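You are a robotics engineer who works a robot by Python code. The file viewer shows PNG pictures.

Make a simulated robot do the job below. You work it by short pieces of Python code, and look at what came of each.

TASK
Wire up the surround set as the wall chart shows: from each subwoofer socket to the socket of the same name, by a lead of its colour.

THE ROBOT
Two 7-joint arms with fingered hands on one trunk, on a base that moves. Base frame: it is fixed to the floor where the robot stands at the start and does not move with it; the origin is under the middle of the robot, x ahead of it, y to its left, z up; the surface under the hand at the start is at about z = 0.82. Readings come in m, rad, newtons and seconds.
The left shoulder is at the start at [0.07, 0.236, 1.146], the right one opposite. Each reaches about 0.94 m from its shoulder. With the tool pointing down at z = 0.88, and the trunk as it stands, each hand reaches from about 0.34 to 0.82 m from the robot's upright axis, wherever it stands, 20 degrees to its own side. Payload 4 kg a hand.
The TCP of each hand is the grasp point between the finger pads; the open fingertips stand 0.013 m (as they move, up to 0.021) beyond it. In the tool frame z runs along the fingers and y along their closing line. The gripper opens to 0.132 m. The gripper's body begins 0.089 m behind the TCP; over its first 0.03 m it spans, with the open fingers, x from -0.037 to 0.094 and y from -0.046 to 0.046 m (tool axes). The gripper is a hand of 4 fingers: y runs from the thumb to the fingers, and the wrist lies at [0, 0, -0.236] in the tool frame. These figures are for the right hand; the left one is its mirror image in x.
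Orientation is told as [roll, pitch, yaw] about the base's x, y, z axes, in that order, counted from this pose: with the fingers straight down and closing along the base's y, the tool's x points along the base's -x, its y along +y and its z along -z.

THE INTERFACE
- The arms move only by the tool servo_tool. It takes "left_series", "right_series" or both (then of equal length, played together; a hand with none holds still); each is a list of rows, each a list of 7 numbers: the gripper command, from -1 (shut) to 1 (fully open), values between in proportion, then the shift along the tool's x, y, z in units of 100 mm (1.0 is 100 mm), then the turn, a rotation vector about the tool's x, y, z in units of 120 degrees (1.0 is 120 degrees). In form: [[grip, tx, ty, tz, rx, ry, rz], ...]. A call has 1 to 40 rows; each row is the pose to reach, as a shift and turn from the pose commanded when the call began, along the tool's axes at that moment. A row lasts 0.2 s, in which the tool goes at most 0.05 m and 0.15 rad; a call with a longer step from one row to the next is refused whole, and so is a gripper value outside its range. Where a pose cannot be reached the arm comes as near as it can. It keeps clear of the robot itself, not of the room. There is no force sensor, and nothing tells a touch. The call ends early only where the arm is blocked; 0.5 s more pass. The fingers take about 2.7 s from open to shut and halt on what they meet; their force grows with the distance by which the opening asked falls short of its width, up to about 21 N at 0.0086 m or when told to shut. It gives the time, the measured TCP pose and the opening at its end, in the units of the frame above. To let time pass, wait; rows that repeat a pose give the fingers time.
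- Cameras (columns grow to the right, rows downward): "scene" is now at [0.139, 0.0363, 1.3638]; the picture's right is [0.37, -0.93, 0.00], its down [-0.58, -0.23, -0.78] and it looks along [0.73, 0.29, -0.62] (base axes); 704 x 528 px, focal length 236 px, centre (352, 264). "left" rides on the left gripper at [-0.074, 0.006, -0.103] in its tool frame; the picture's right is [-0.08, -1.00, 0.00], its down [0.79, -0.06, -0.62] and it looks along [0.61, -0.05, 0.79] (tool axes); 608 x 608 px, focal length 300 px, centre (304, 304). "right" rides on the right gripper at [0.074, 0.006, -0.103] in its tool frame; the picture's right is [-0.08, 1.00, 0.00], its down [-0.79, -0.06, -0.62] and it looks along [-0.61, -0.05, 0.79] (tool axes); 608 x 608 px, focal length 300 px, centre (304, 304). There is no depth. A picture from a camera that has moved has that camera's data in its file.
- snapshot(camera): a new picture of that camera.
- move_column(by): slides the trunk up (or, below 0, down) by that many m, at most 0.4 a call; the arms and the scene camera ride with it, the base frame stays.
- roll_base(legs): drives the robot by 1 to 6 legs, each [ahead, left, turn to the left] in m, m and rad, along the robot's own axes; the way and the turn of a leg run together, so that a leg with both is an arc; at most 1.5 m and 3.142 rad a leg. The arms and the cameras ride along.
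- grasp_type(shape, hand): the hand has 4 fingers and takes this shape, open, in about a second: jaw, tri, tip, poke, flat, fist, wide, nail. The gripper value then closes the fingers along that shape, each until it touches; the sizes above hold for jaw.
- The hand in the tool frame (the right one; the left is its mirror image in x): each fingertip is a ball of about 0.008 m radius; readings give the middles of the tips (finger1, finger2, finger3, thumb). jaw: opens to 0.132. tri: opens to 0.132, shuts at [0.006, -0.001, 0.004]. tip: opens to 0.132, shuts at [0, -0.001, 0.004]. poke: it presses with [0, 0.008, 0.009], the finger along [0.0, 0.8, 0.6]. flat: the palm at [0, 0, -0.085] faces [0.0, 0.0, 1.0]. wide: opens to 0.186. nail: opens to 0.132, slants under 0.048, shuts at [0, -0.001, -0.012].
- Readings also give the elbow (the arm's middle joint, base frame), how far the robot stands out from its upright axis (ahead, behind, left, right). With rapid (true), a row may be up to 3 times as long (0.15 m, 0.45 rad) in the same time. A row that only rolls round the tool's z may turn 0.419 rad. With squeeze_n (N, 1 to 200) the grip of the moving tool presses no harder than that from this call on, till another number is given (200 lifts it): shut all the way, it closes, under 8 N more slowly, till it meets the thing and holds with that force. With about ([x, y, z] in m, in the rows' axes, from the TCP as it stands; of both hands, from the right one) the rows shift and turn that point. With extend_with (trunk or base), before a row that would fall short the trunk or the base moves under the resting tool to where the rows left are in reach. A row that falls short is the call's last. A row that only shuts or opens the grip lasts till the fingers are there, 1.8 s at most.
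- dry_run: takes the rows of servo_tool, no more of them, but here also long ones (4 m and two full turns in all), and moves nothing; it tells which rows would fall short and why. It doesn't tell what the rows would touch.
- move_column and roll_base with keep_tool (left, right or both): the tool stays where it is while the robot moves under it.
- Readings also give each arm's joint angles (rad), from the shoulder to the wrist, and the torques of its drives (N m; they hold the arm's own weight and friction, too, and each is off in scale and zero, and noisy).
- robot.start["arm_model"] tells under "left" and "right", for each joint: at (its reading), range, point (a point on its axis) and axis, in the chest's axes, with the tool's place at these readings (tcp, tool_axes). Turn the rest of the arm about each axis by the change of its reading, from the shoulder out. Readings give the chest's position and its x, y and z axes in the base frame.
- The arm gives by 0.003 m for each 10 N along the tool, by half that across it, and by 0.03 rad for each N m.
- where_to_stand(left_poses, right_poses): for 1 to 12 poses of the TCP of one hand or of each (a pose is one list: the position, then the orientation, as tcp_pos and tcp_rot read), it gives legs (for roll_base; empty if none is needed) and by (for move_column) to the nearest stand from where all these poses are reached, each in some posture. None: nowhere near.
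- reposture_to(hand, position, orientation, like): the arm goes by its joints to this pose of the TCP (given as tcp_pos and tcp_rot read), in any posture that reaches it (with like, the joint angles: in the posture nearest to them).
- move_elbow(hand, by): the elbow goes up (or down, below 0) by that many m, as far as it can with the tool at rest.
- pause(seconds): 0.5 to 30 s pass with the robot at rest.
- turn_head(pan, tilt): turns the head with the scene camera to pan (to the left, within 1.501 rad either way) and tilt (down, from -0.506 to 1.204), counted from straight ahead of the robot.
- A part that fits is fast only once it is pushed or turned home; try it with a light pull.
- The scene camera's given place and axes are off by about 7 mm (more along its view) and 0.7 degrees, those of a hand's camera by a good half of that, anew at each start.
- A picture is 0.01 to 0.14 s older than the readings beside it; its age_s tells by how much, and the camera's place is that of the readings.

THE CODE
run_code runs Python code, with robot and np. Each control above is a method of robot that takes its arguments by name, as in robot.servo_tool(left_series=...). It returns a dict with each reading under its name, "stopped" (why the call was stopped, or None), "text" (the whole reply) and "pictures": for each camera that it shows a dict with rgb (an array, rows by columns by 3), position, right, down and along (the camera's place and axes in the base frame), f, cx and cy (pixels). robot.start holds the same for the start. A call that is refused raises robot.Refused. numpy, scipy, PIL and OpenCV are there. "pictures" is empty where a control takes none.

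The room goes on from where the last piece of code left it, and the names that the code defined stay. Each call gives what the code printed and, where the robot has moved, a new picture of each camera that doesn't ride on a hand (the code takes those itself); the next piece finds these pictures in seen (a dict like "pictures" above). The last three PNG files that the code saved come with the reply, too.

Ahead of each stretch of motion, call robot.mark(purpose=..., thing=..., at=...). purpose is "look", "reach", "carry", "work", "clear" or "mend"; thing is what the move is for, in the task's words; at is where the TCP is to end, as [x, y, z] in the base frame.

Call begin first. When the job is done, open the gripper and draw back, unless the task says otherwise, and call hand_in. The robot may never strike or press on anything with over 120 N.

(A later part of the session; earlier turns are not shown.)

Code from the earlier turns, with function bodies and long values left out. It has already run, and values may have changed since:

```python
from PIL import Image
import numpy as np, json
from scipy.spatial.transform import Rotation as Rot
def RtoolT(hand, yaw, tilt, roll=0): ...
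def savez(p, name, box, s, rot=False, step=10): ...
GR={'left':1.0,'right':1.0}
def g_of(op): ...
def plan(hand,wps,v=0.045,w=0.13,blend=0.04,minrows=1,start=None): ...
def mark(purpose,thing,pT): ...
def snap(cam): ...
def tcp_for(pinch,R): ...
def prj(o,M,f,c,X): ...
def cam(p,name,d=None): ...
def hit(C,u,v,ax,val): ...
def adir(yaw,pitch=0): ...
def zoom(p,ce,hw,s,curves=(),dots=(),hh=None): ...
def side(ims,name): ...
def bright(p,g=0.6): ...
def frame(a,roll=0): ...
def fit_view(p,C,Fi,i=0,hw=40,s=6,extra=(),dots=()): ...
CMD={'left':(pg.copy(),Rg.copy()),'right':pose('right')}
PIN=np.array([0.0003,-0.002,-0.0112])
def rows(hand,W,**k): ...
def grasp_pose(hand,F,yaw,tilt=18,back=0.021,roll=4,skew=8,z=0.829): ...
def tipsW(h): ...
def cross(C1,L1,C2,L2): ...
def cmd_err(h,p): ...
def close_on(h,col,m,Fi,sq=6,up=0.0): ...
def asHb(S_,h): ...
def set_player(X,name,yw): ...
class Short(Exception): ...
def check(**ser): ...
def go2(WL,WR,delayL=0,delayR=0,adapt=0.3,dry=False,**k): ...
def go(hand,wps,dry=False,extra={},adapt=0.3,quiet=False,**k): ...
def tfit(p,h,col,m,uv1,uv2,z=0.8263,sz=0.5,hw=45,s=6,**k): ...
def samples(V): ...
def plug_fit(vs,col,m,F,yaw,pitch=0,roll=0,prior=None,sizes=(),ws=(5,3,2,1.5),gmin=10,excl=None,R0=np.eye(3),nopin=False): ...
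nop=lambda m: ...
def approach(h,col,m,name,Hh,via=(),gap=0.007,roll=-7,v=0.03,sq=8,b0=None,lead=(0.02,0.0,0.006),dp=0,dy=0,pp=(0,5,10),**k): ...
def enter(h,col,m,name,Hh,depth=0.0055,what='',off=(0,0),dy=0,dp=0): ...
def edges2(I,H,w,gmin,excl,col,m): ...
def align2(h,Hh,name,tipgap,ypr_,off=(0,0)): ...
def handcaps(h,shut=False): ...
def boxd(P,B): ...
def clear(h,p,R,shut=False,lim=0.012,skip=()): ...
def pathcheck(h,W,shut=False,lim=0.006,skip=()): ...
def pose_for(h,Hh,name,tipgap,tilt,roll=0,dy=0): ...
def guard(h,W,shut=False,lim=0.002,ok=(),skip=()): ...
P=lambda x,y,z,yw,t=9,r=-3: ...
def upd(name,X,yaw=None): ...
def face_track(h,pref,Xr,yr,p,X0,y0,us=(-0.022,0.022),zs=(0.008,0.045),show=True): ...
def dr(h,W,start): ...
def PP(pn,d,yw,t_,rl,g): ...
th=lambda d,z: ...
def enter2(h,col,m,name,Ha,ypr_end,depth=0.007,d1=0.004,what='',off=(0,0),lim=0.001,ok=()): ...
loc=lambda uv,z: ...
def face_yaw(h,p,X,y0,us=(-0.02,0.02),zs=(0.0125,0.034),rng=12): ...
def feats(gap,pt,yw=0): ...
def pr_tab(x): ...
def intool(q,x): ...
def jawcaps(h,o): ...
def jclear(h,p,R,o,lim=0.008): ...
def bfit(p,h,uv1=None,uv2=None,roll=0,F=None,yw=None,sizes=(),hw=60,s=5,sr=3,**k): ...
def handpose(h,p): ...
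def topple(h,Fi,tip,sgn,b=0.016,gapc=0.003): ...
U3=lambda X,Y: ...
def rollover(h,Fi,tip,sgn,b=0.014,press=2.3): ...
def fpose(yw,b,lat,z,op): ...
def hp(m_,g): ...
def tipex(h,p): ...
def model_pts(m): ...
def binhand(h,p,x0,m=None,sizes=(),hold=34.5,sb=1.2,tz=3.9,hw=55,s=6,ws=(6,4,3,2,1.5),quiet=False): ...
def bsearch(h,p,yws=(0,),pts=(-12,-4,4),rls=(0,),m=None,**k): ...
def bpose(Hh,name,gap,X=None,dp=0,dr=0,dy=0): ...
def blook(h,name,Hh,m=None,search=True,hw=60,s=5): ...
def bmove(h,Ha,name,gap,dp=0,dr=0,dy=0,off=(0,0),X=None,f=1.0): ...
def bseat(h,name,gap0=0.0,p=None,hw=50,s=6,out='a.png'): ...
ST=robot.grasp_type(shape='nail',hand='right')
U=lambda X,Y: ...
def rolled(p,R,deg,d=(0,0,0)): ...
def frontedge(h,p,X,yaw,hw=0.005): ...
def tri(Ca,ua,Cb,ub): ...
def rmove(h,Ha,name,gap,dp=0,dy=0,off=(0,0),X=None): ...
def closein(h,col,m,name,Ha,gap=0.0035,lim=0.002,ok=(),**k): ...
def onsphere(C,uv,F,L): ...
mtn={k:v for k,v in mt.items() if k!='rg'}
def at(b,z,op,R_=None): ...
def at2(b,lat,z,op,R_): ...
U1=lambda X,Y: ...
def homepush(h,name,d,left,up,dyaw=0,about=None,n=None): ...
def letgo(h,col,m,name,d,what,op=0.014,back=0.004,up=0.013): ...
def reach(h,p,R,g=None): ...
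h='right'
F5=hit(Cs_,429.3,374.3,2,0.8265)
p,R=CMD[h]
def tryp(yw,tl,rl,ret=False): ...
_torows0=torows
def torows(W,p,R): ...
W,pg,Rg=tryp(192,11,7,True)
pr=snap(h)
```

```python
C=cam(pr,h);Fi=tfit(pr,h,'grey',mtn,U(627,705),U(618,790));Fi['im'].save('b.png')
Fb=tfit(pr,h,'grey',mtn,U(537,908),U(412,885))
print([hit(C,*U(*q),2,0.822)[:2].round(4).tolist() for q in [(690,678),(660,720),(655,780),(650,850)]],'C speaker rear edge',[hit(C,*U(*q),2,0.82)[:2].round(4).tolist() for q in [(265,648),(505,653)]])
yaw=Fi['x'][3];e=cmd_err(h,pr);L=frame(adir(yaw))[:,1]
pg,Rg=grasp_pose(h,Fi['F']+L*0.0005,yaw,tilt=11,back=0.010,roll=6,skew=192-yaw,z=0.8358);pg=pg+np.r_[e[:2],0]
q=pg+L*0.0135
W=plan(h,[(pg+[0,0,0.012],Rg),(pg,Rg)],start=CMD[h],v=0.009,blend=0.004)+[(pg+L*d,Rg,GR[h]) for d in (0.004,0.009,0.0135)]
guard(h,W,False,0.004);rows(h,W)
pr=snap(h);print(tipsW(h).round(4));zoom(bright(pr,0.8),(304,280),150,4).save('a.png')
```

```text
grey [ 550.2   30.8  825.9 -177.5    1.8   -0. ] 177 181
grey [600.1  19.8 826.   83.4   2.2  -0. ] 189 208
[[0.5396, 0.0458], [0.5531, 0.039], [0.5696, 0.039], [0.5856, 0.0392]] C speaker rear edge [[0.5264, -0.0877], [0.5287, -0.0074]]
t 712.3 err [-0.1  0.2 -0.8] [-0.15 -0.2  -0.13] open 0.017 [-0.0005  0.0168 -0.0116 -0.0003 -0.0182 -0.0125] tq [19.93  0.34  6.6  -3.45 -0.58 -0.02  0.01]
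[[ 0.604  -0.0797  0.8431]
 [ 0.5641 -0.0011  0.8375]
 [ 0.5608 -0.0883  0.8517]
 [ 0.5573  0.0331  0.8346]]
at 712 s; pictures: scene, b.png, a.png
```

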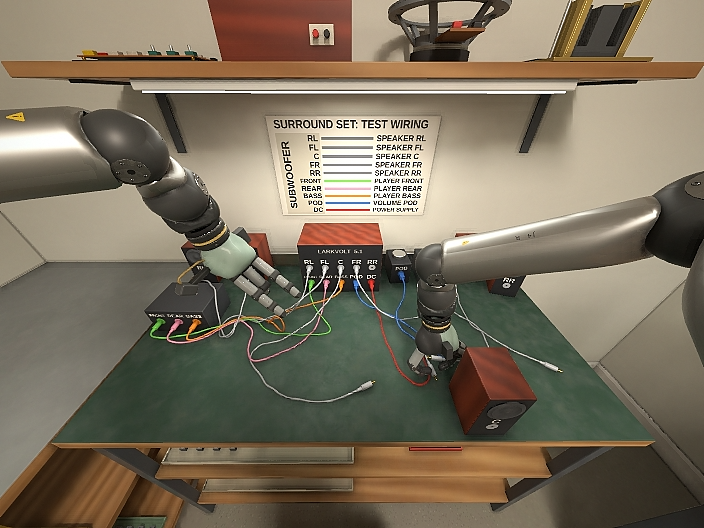

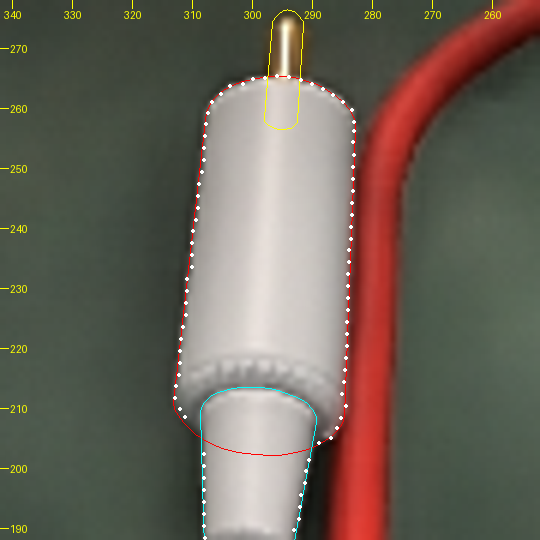

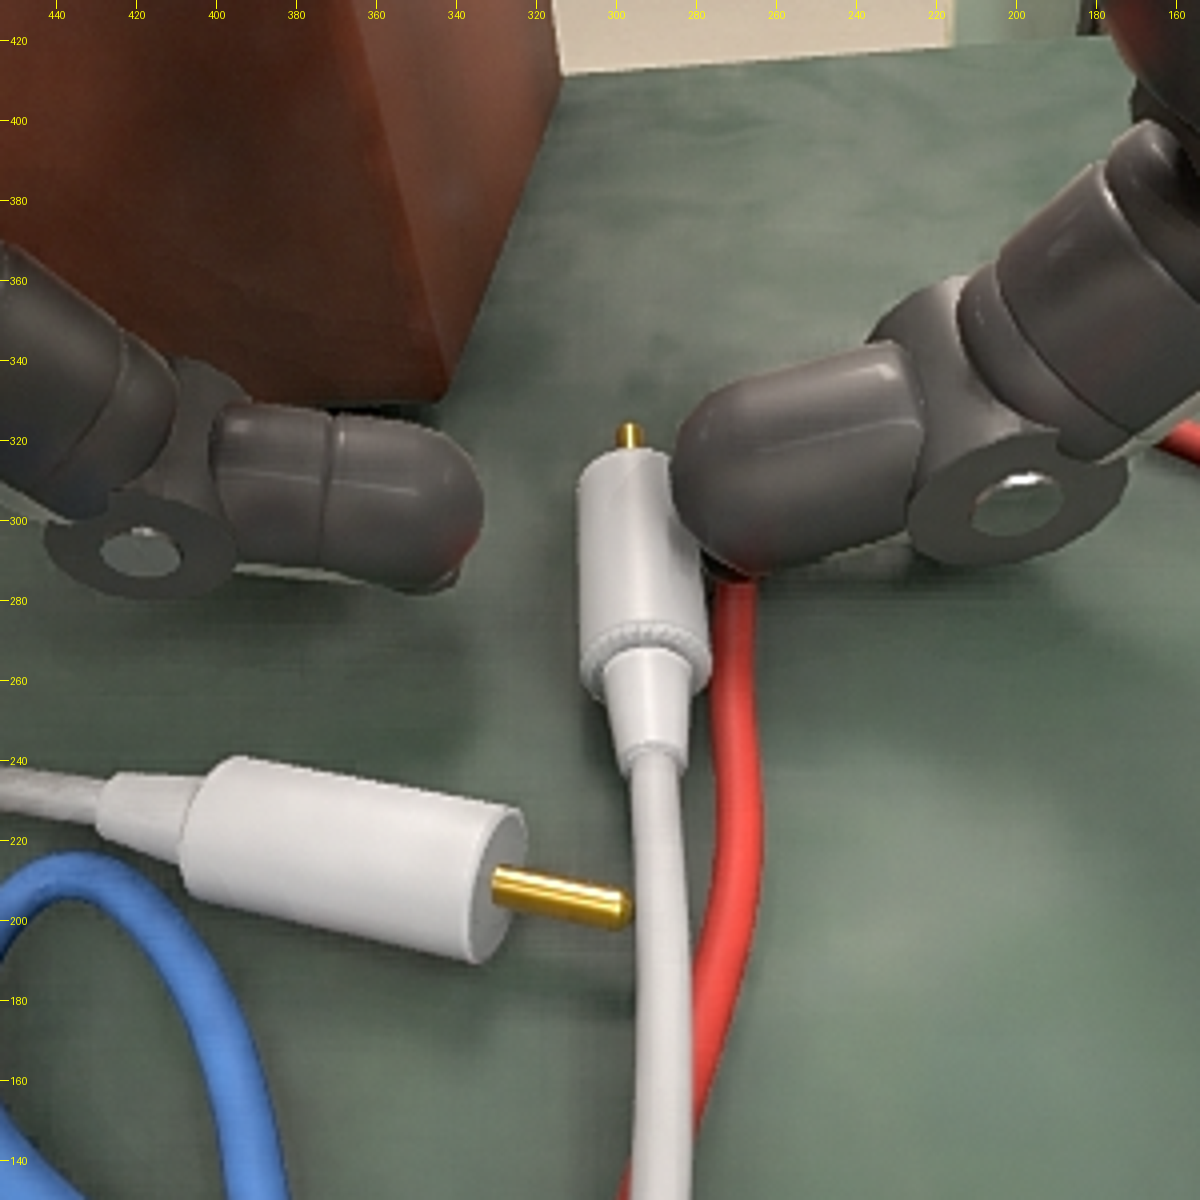

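```python
C=cam(pr,h);tips,ex=tipex(h,pr);F2=tfit(pr,h,'grey',mtn,(297,308),(293,266),excl=ex)
print(((tips-F2['F'])@F2['R']*1000).round(1))
P=np.array([hit(C,*q,2,0.822) for q in [(270,284),(270,260),(269,230),(270,210)]]);print(P.round(4),((P-F2['F'])@F2['R']*1000).round(1))
side([zoom(bright(pr,0.5),(280,290),40,10),zoom(bright(pr,0.8),(250,300),200,2)],'a.png')
pl=snap('left');Cl=cam(pl,'left');print(prj(*Cl,F2['F']));ps=snap('scene');savez(ps,'b.png',(400,345,460,395),14)
```

```text
grey [ 549.3   20.1  826.  -171.4    0.2    0. ] 150 152
[[-11.6  21.5  11.5]
 [-10.  -13.4   8.6]]
[[0.5599 0.0312 0.822 ]
 [0.5725 0.0318 0.822 ]
 [0.5857 0.0327 0.822 ]
 [0.5933 0.0327 0.822 ]] [[-12.2  -9.4  -3.9]
 [-24.7  -8.1  -3.9]
 [-37.9  -7.   -3.8]
 [-45.5  -5.9  -3.8]]
[[ -0.7125 197.0392]]
at 712 s; pictures: a.png, b.png
```

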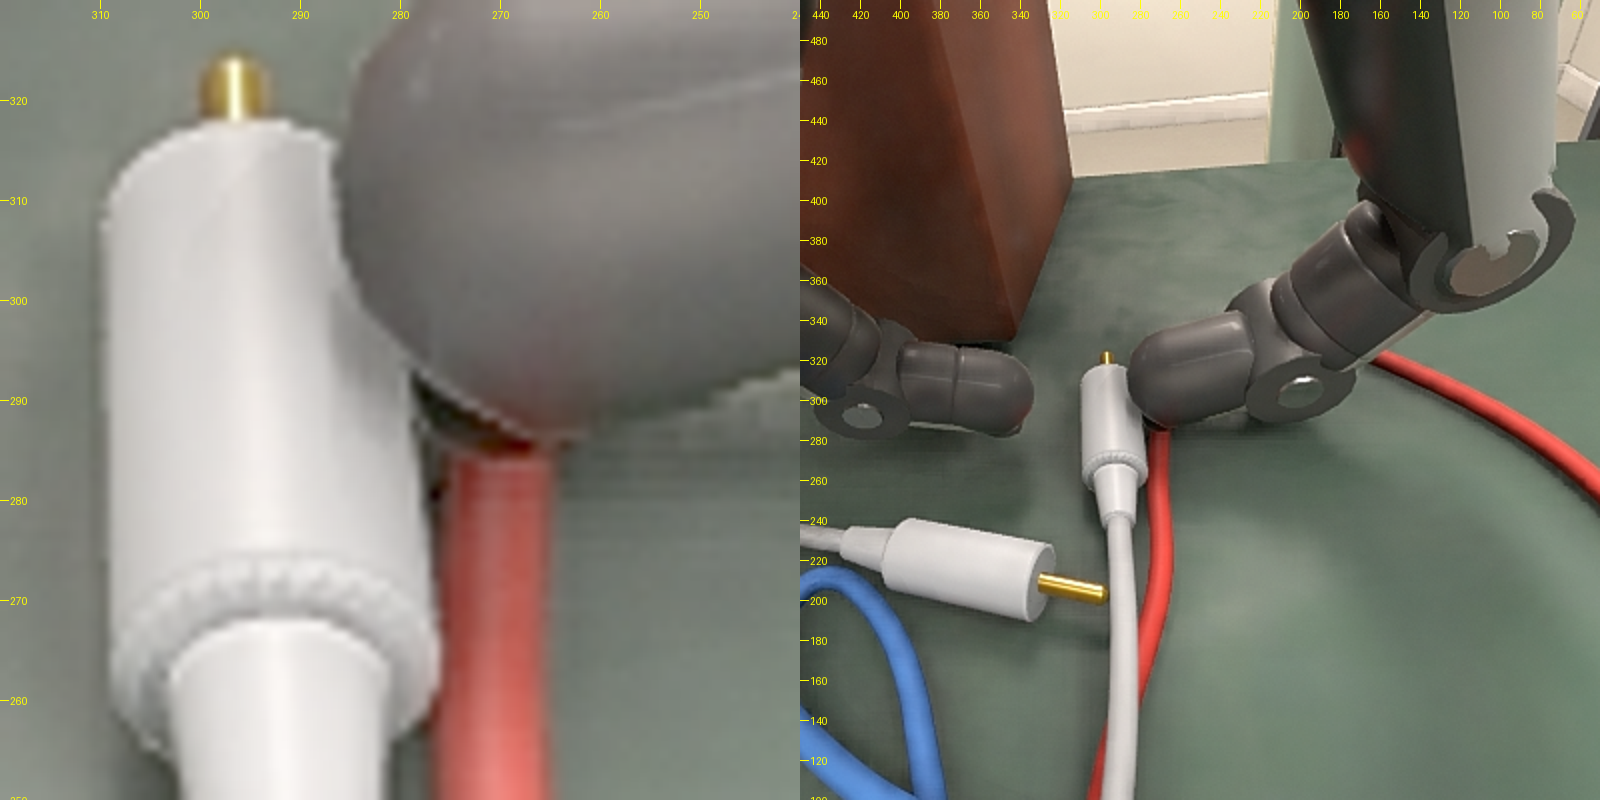

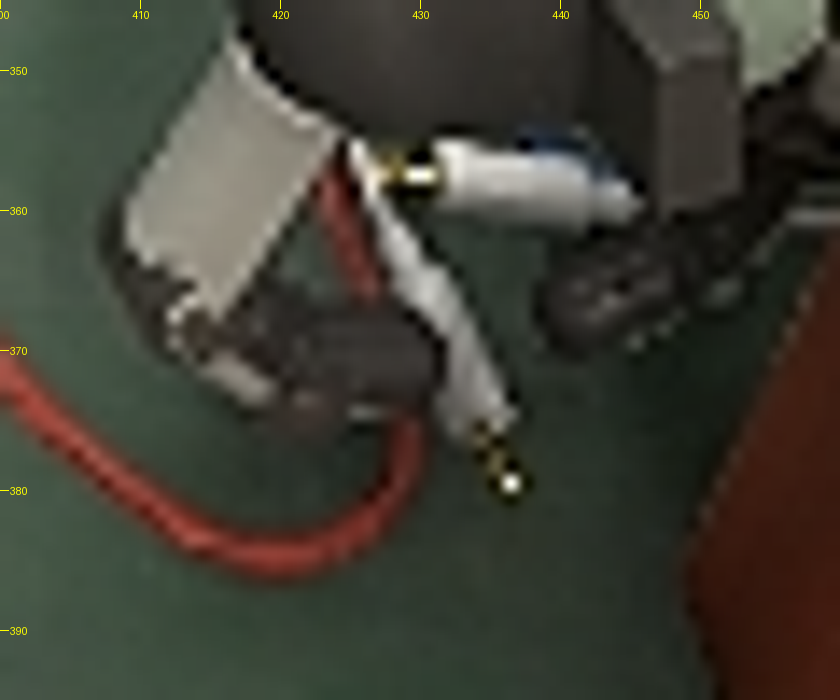

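```python
p,R=CMD[h];L=frame(adir(192))[:,1];u=np.array([0,0,0.0022])
W=[(p+u-L*0.001,R,GR[h])]+[(p+u+L*d,R,GR[h]) for d in (0.002,0.006,0.010)]
guard(h,W,False,0.004);rows(h,W)
pr=snap(h);print(tipsW(h).round(4));zoom(bright(pr,0.8),(304,280),150,4).save('a.png')
```

```text
t 713.6 err [-0.8  0.1 -0.8] [-0.13 -0.31 -0.13] open 0.017 [-0.0005  0.0168 -0.0116 -0.0003 -0.0182 -0.0125] tq [18.96 -0.47  6.27 -4.1  -0.56 -0.12  0.07]
[[ 0.6053 -0.0896  0.8453]
 [ 0.5654 -0.011   0.8397]
 [ 0.5621 -0.0982  0.8539]
 [ 0.5586  0.0232  0.8368]]
at 714 s; pictures: scene, a.png
```

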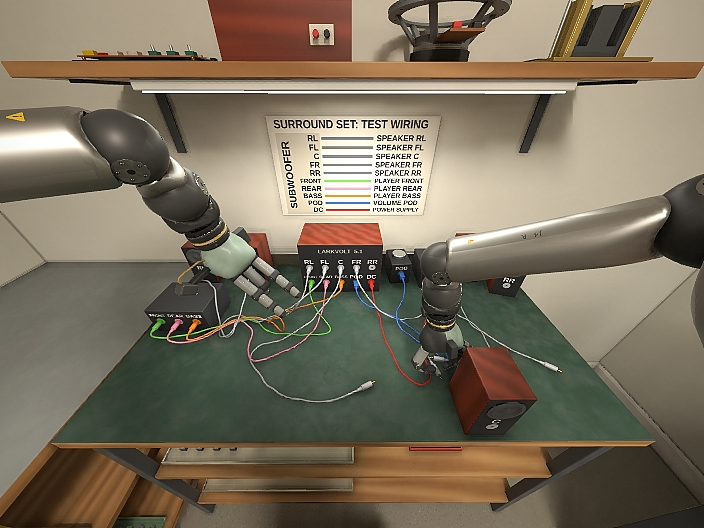

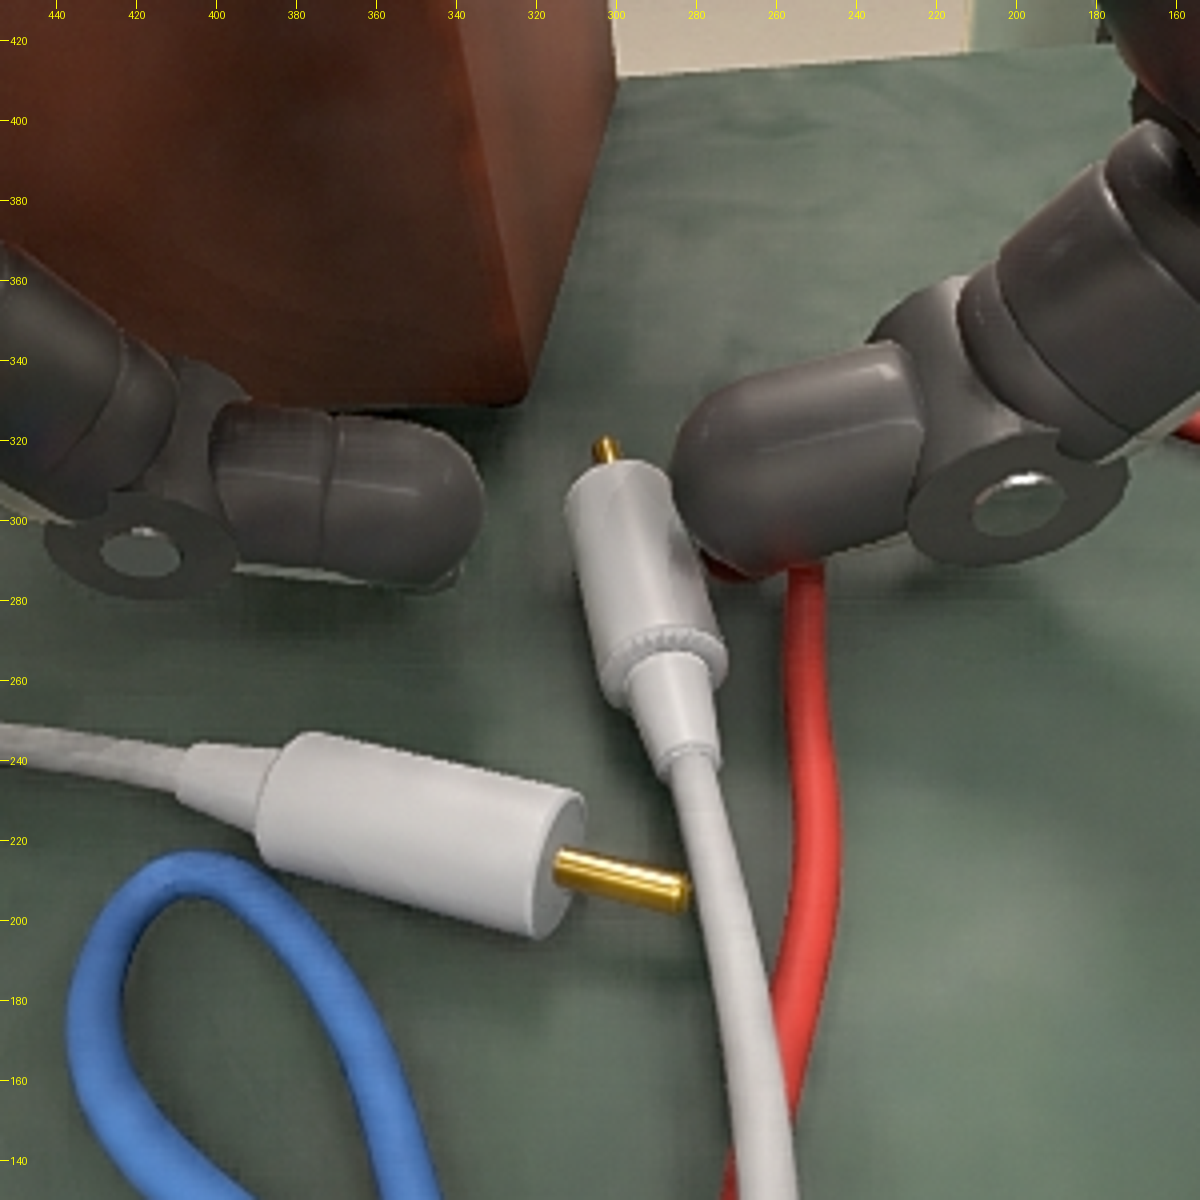

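```python
C=cam(pr,h);tips,ex=tipex(h,pr);F2=tfit(pr,h,'grey',mtn,(300,305),(288,265),excl=ex);print(((tips-F2['F'])@F2['R']*1000).round(1))
p,R=CMD[h];e=cmd_err(h,pr);yaw=F2['x'][3]%360
pg,Rg=grasp_pose(h,F2['F'],yaw,tilt=10,back=0.011,roll=4,skew=197-yaw,z=0.8298);pg=pg+np.r_[e[:2],0]
Rm=Rot.from_rotvec(Rot.from_matrix(Rg@R.T).as_rotvec()/2).as_matrix()@R
W=[(np.r_[pg[:2],0.7*p[2]+0.3*pg[2]],Rm,GR[h]),(pg+[0,0,0.002],Rg,GR[h]),(pg,Rg,GR[h])];guard(h,W,False,0.004);guard(h,W,True,0.004);rows(h,W)
pr=snap(h);tips,ex=tipex(h,pr);print(tipsW(h).round(4))
F3=plug_fit([(pr,cam(pr,h))],'grey',mtn,F2['F'],F2['x'][3],excl=ex,prior=lambda x:[(x[2]-826.1)/0.5,x[4]/4,x[5]],ws=(5,4,3,2,1.5));F3['pic']=pr
o_=(tips-F3['F'])@F3['R']*1000;print(F3['x'].round(1),F3['n'],F3['N'],o_.round(1))
if o_[:,2].mean()<6.2 and abs(o_[:,1].mean())<4:
    p,R=CMD[h];rows(h,[(p,R,-1),(p,R,-1)],squeeze_n=6);pr=snap(h)
zoom(bright(pr,0.8),(304,280),150,4).save('a.png')
```

```text
grey [ 552.1    8.1  825.9 -163.8   -0.6    0. ] 139 151
[[ -9.5  21.1  13.3]
 [-12.5 -13.6  10.4]]
t 714.6 err [-0.3  0.1  2.1] [-0.03 -0.13 -0.17] open 0.0177 [-0.0005  0.0168 -0.0116 -0.0001 -0.0177 -0.0128] tq [17.42 -0.12  5.29 -3.57 -0.66 -0.22  0.07]
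[[ 0.613  -0.0833  0.8365]
 [ 0.5663 -0.0084  0.8338]
 [ 0.5707 -0.0961  0.8444]
 [ 0.5569  0.0248  0.8324]]
[ 549.1   10.4  825.7 -166.5   -0.8    0. ] 145 152 [[-11.7  20.8   7.1]
 [-10.3 -13.6   5.8]]
at 715 s; pictures: scene, a.png
```

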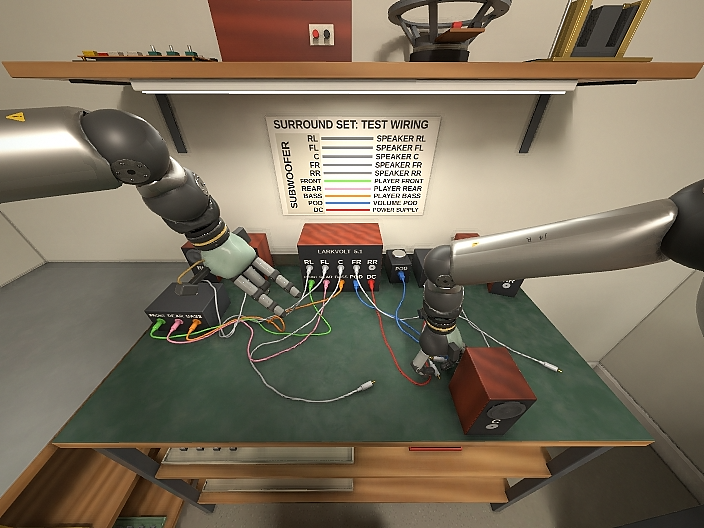

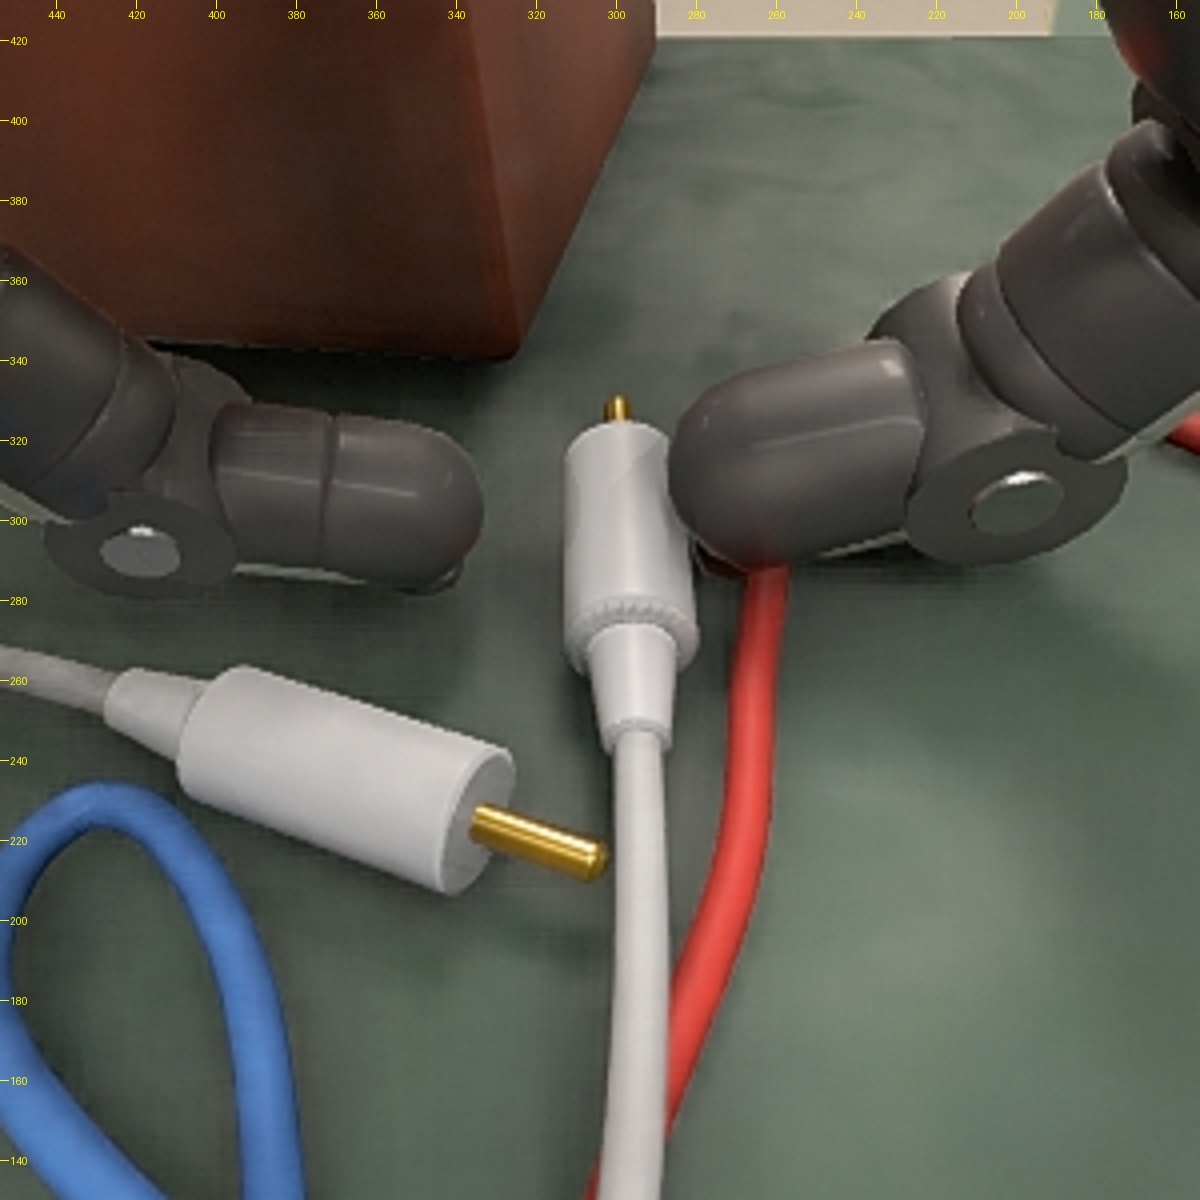

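```python
p,R=CMD[h];pin=p+R@PIN;Rn=RtoolT(h,195,9,2);q=tcp_for(pin+[0,0.001,-0.0015],Rn)
rows(h,[(q,Rn,GR[h]),(q,Rn,-1),(q,Rn,-1)],squeeze_n=6);pr=snap(h);print(tipsW(h).round(4))
zoom(bright(pr,0.8),(304,280),150,4).save('a.png')
```

```text
t 716.1 err [-1.9  1.5  2. ] [ 0.06 -0.16 -0.06] open 0.0064 [-0.0003  0.0081 -0.0112  0.0001 -0.0153 -0.014 ] tq [17.75 -0.46  5.39 -3.87 -0.37 -0.95  0.15]
[[ 0.6072 -0.0795  0.8274]
 [ 0.562   0.0022  0.8308]
 [ 0.5626 -0.0887  0.833 ]
 [ 0.5568  0.0251  0.8327]]
at 716 s; pictures: scene, a.png
```

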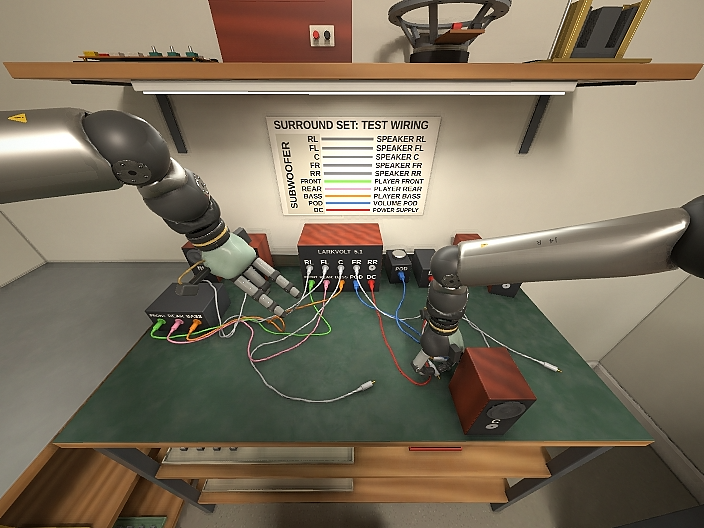

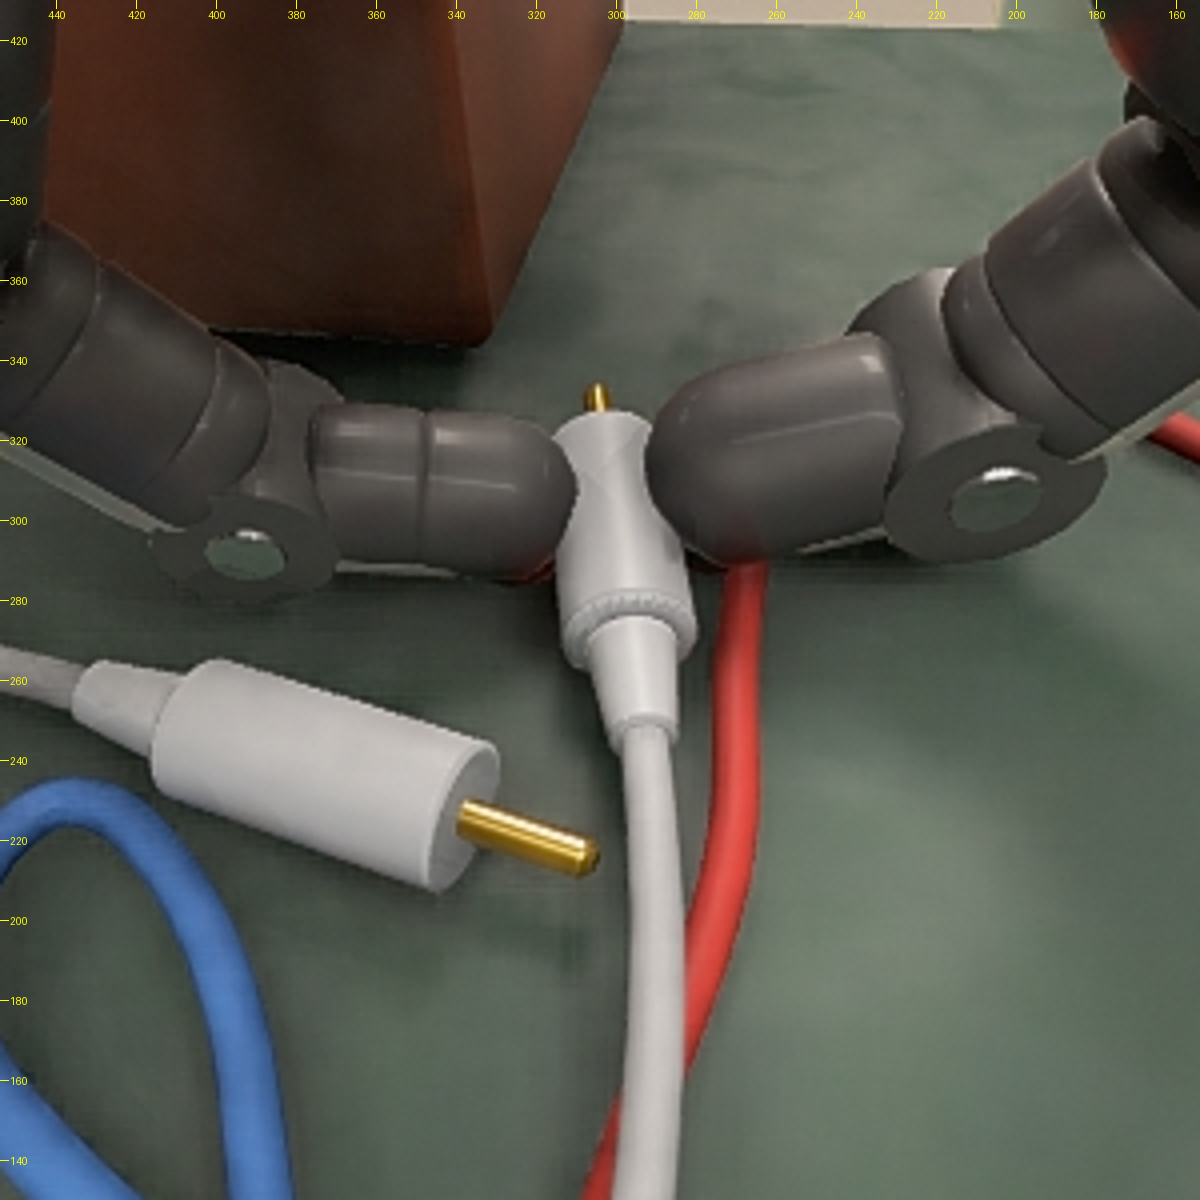

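```python
p,R=CMD[h]
def TP(pin,y,t,r): Rr=RtoolT(h,y,t,r);return (tcp_for(pin,Rr),Rr,-1)
wps=[TP((0.561,0.018,0.852),193,10,7),TP((0.575,0.09,0.854),170,12,8),TP((0.615,0.16,0.853),128,14,8),TP((0.650,0.19,0.845),103,15,8),TP((0.651,0.197,0.832),100,15,7.5)]
W=plan(h,wps,start=CMD[h],v=0.022,w=0.12,blend=0.015);print(len(W));guard(h,W,True,0.004);check(right_series=torows(W,*CMD[h]))
mark('carry','grey lead for RR',W[-1][0]);rows(h,W)
pr=snap(h);print(tipsW(h).round(4));zoom(bright(pr,0.8),(304,240),230,2).save('a.png')
```

```text
17
t 720.0 err [ 0.5 -0.8  1.1] [-0.02  0.36  0.12] open 0.0052 [-0.0003  0.0081 -0.0112 -0.0003 -0.0144 -0.0136] tq [20.77  0.07  7.09 -2.59  0.18 -0.04  0.15]
[[0.5721 0.1635 0.8253]
 [0.6416 0.195  0.8346]
 [0.5692 0.2082 0.8349]
 [0.664  0.1984 0.8338]]
at 720 s; pictures: scene, a.png
```

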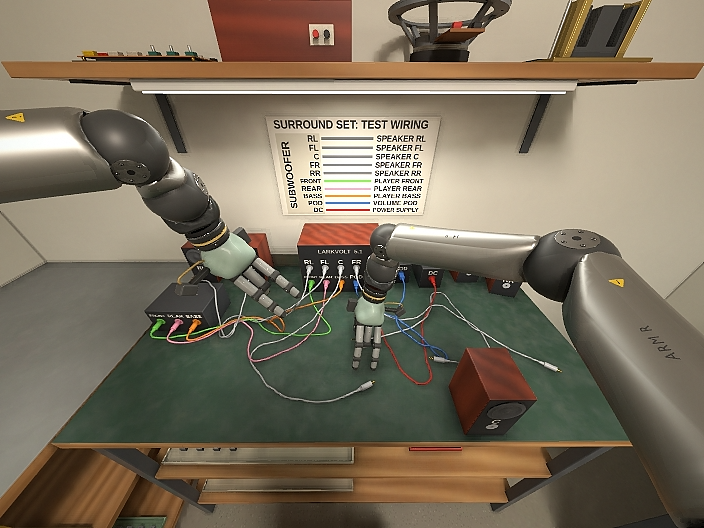

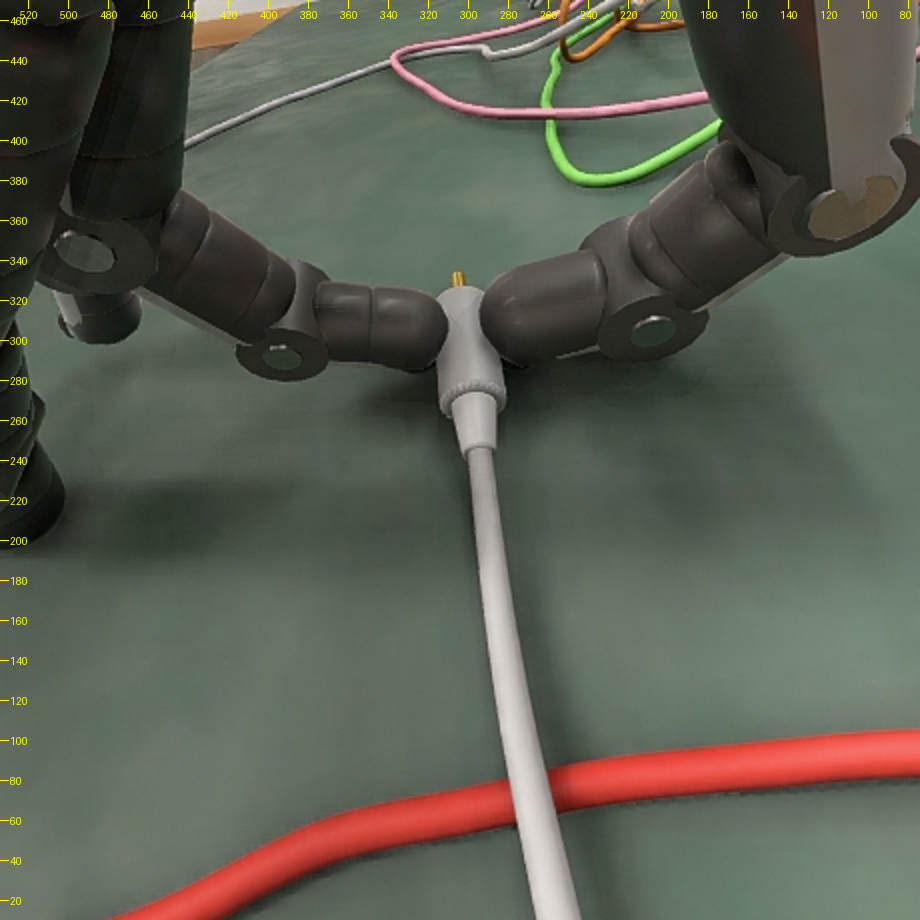

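```python
tips,ex=tipex(h,pr)
F2=tfit(pr,h,'grey',mtn,(304,317),(298,272),z=0.827,sz=1.2,excl=ex);F2['im'].save('b.png');o_=(tips-F2['F'])@F2['R']*1000;print(o_.round(1))
assert -16<o_[:,0].mean()<-7 and F2['n']>0.6*F2['N']
p,R=CMD[h];pg,Rg=grasp_pose(h,F2['F'],F2['x'][3],tilt=20,back=0.035,roll=7,skew=2,z=0.8298);e=cmd_err(h,pr);pg=pg+np.r_[e[:2],0]
mark('reach','grey lead for RR',pg)
W=plan(h,[(pg+[0,0,0.003],Rg,g_of(0.016)),(pg,Rg,g_of(0.013))],start=CMD[h],v=0.012,blend=0.004)
W=[(p,R,g_of(0.016))]+[(w[0],w[1],g_of(0.016)) for w in W[:-1]]+[W[-1]]
rows(h,W)
pr=snap(h);tips,ex=tipex(h,pr);print(tipsW(h).round(4))
F3=plug_fit([(pr,cam(pr,h))],'grey',mtn,np.r_[F2['F'][:2],0.8263],F2['x'][3],excl=ex,prior=lambda x:[(x[2]-826.3)/0.5,x[4]/4,x[5]],ws=(5,4,3,2,1.5));F3['pic']=pr
print(F3['x'].round(1),F3['n'],F3['N'],((tips-F3['F'])@F3['R']*1000).round(1))
side([fit_view(pr,cam(pr,h),F3,0,45,6),zoom(bright(pr,0.8),(304,300),90,4)],'a.png')
```

```text
grey [650.1 210.4 830.2  99.    3.8  -0. ] 74 106
[[-11.3  10.6   6.8]
 [-11.5 -12.    6.1]]
t 722.5 err [0.3 2.7 3.7] [-0.53  0.75 -0.45] open 0.0112 [ 0.0002  0.0126 -0.0107 -0.0001 -0.0163 -0.013 ] tq [19.54  1.82  4.82 -2.79 -0.56 -0.77 -0.37]
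[[0.5742 0.1444 0.8254]
 [0.6413 0.1748 0.835 ]
 [0.5733 0.1893 0.8374]
 [0.6698 0.1796 0.8333]]
[650.3 208.9 826.3  99.8   0.2  -0. ] 88 89 [[-32.4  13.3   9.3]
 [-32.6 -15.6   7.6]]
at 722 s; pictures: scene, b.png, a.png
```

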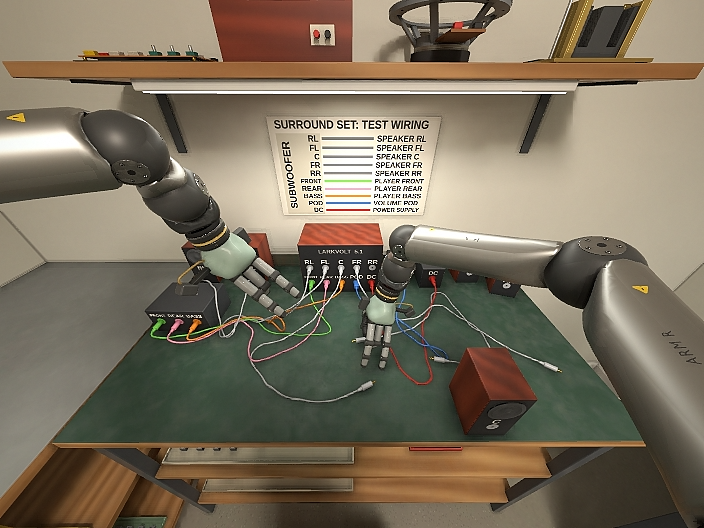

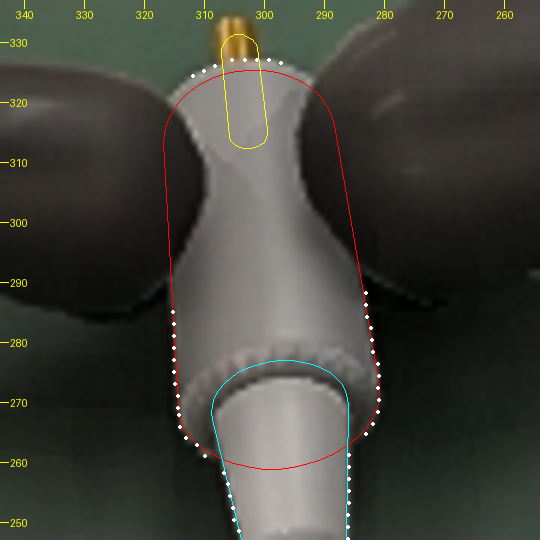

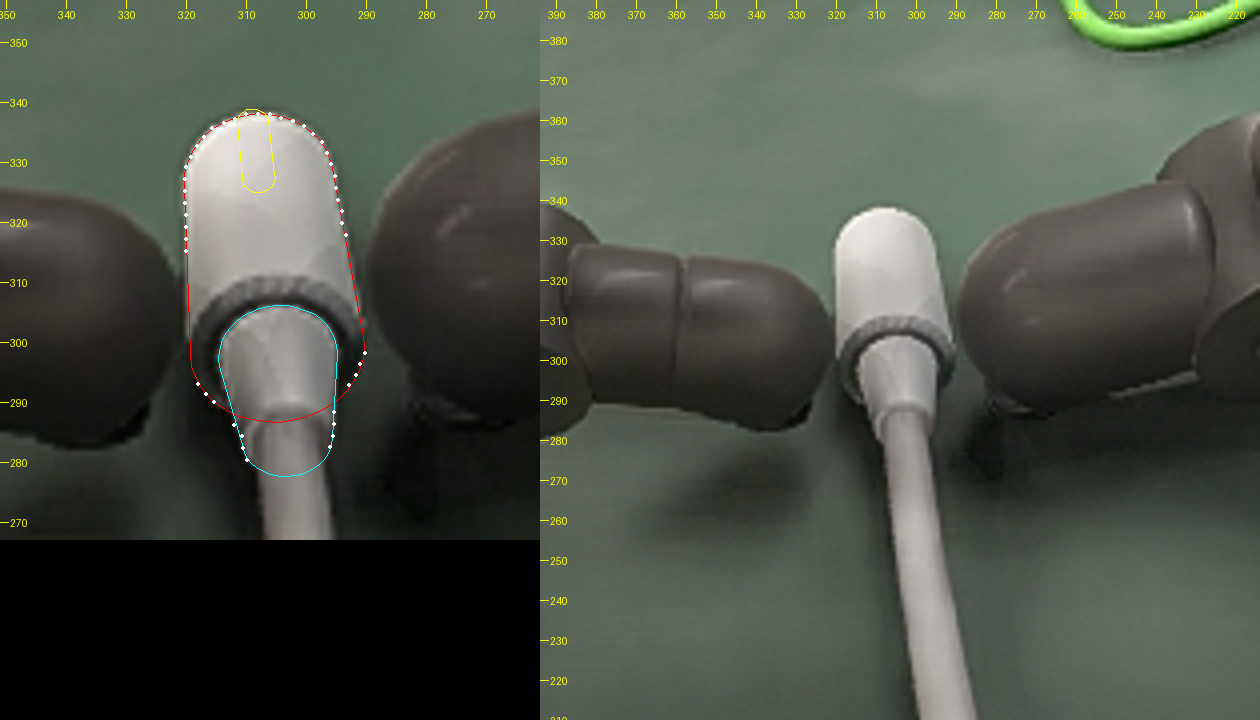

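```python
p,R=CMD[h];pg,Rg=grasp_pose(h,F3['F'],F3['x'][3],tilt=20,back=0.0345,roll=7,skew=2,z=0.8296);pg[:2]+=e[:2]*0.5
pu,Ru=grasp_pose(h,F3['F'],F3['x'][3],tilt=19,back=0.036,roll=11,skew=2,z=0.837)
rows(h,[(pu,Ru,g_of(0.017)),(pu,Ru,g_of(0.014)),((pu+pg)/2,Rg,g_of(0.013)),(pg,Rg,g_of(0.013))])
pr=snap(h);tips,ex=tipex(h,pr);print(tipsW(h).round(4))
F4_=plug_fit([(pr,cam(pr,h))],'grey',mtn,F3['F'],F3['x'][3],excl=ex,prior=lambda x:[(x[2]-826.3)/0.5,x[4]/4,x[5]],ws=(5,4,3,2,1.5));F4_['pic']=pr
print(F4_['x'].round(1),F4_['n'],F4_['N'],((tips-F4_['F'])@F4_['R']*1000).round(1))
side([fit_view(pr,cam(pr,h),F4_,0,45,6),zoom(bright(pr,0.8),(304,300),90,4)],'a.png')
```

```text
t 724.2 err [-0.1  0.7  0.2] [-0.12 -0.12  0.01] open 0.013 [ 0.0007  0.0144 -0.0118 -0.0002 -0.0162 -0.0127] tq [22.33  1.52  8.1  -2.33  0.11  0.15  0.11]
[[0.5598 0.1335 0.8334]
 [0.6402 0.1711 0.8322]
 [0.5506 0.1757 0.8508]
 [0.67   0.1779 0.8297]]
[649.2 206.8 826.1 100.   -1.1  -0. ] 95 98 [[-32.9  14.7   4.9]
 [-31.3 -15.7   2.4]]
at 724 s; pictures: scene, a.png
```

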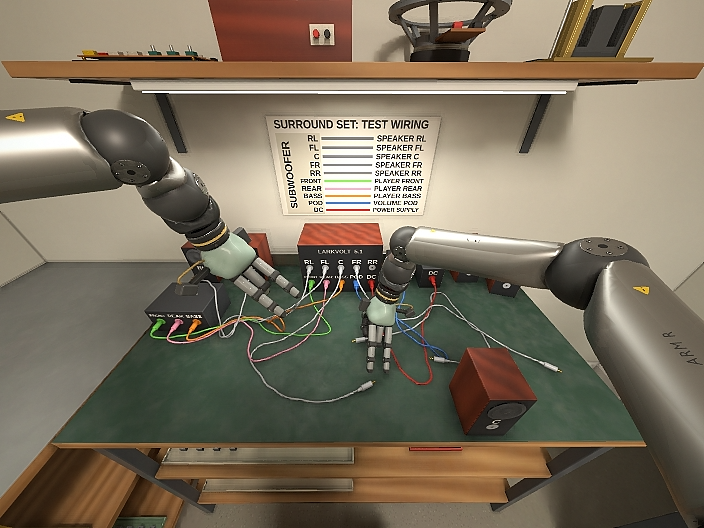

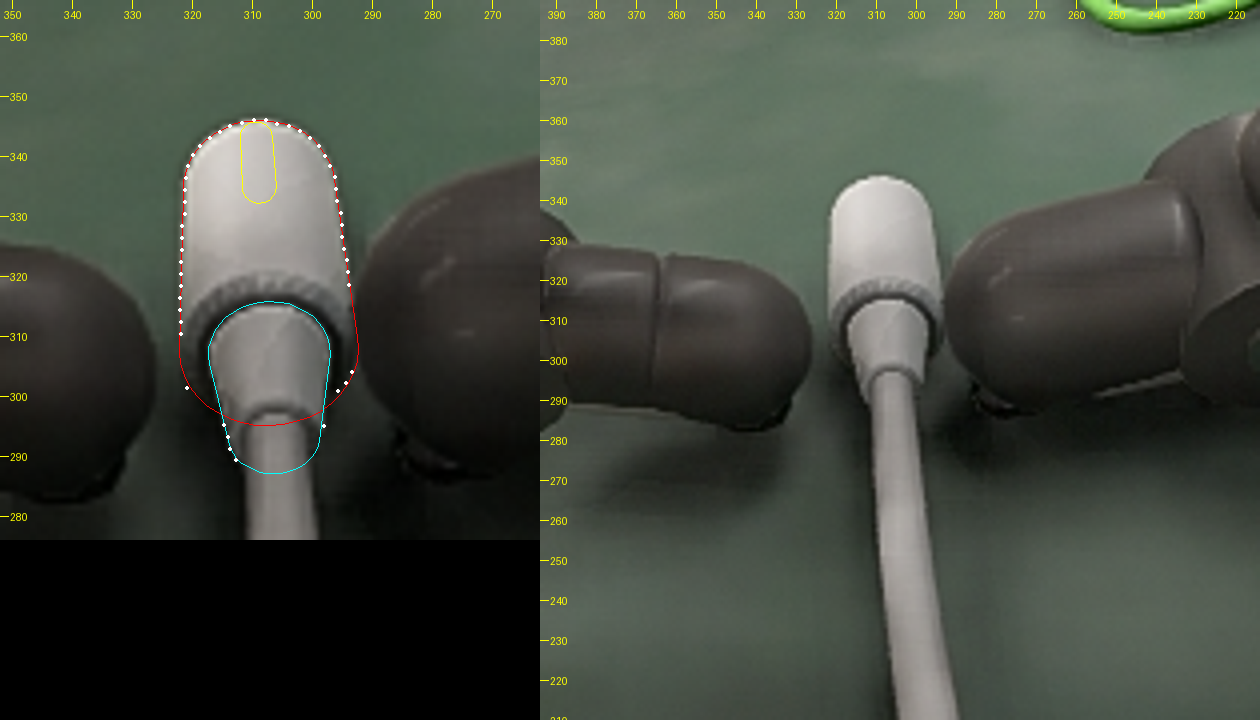

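```python
p,R=CMD[h];a=adir(F4_['x'][3]);q=p-a*0.0024+[0,0,-0.0003]
rows(h,[(q,R,GR[h])])
H5=close_on(h,'grey',mtn,F4_,sq=8)
print(H5['x'].round(1),H5['n'],H5['N'])
```

```text
t 724.9 err [-0.2  0.7  0.8] [-0.11 -0.18  0.16] open 0.0124 [ 0.0007  0.0144 -0.0118  0.0006 -0.015  -0.0125] tq [21.58  1.91  6.72 -2.54 -0.34 -0.04  0.1 ]
t 726.5 err [-0.2  1.1  0.4] [-0.25 -0.04 -0.01] open 0.0011 [ 0.0002  0.0086 -0.0099  0.     -0.011  -0.0126] tq [21.75  0.6   6.95 -2.7  -0.09  0.09 -0.04]
inhand [ 31.1   0.1  -3.1   1.2 -18.1  -0. ] b 34.0 tips off [-0.6  3.9] 59 60 sd [0.19 0.05 0.19 0.37 0.27]
[ 31.1   0.1  -3.1   1.2 -18.1  -0. ] 59 60
at 726 s; pictures: scene, a.png
```

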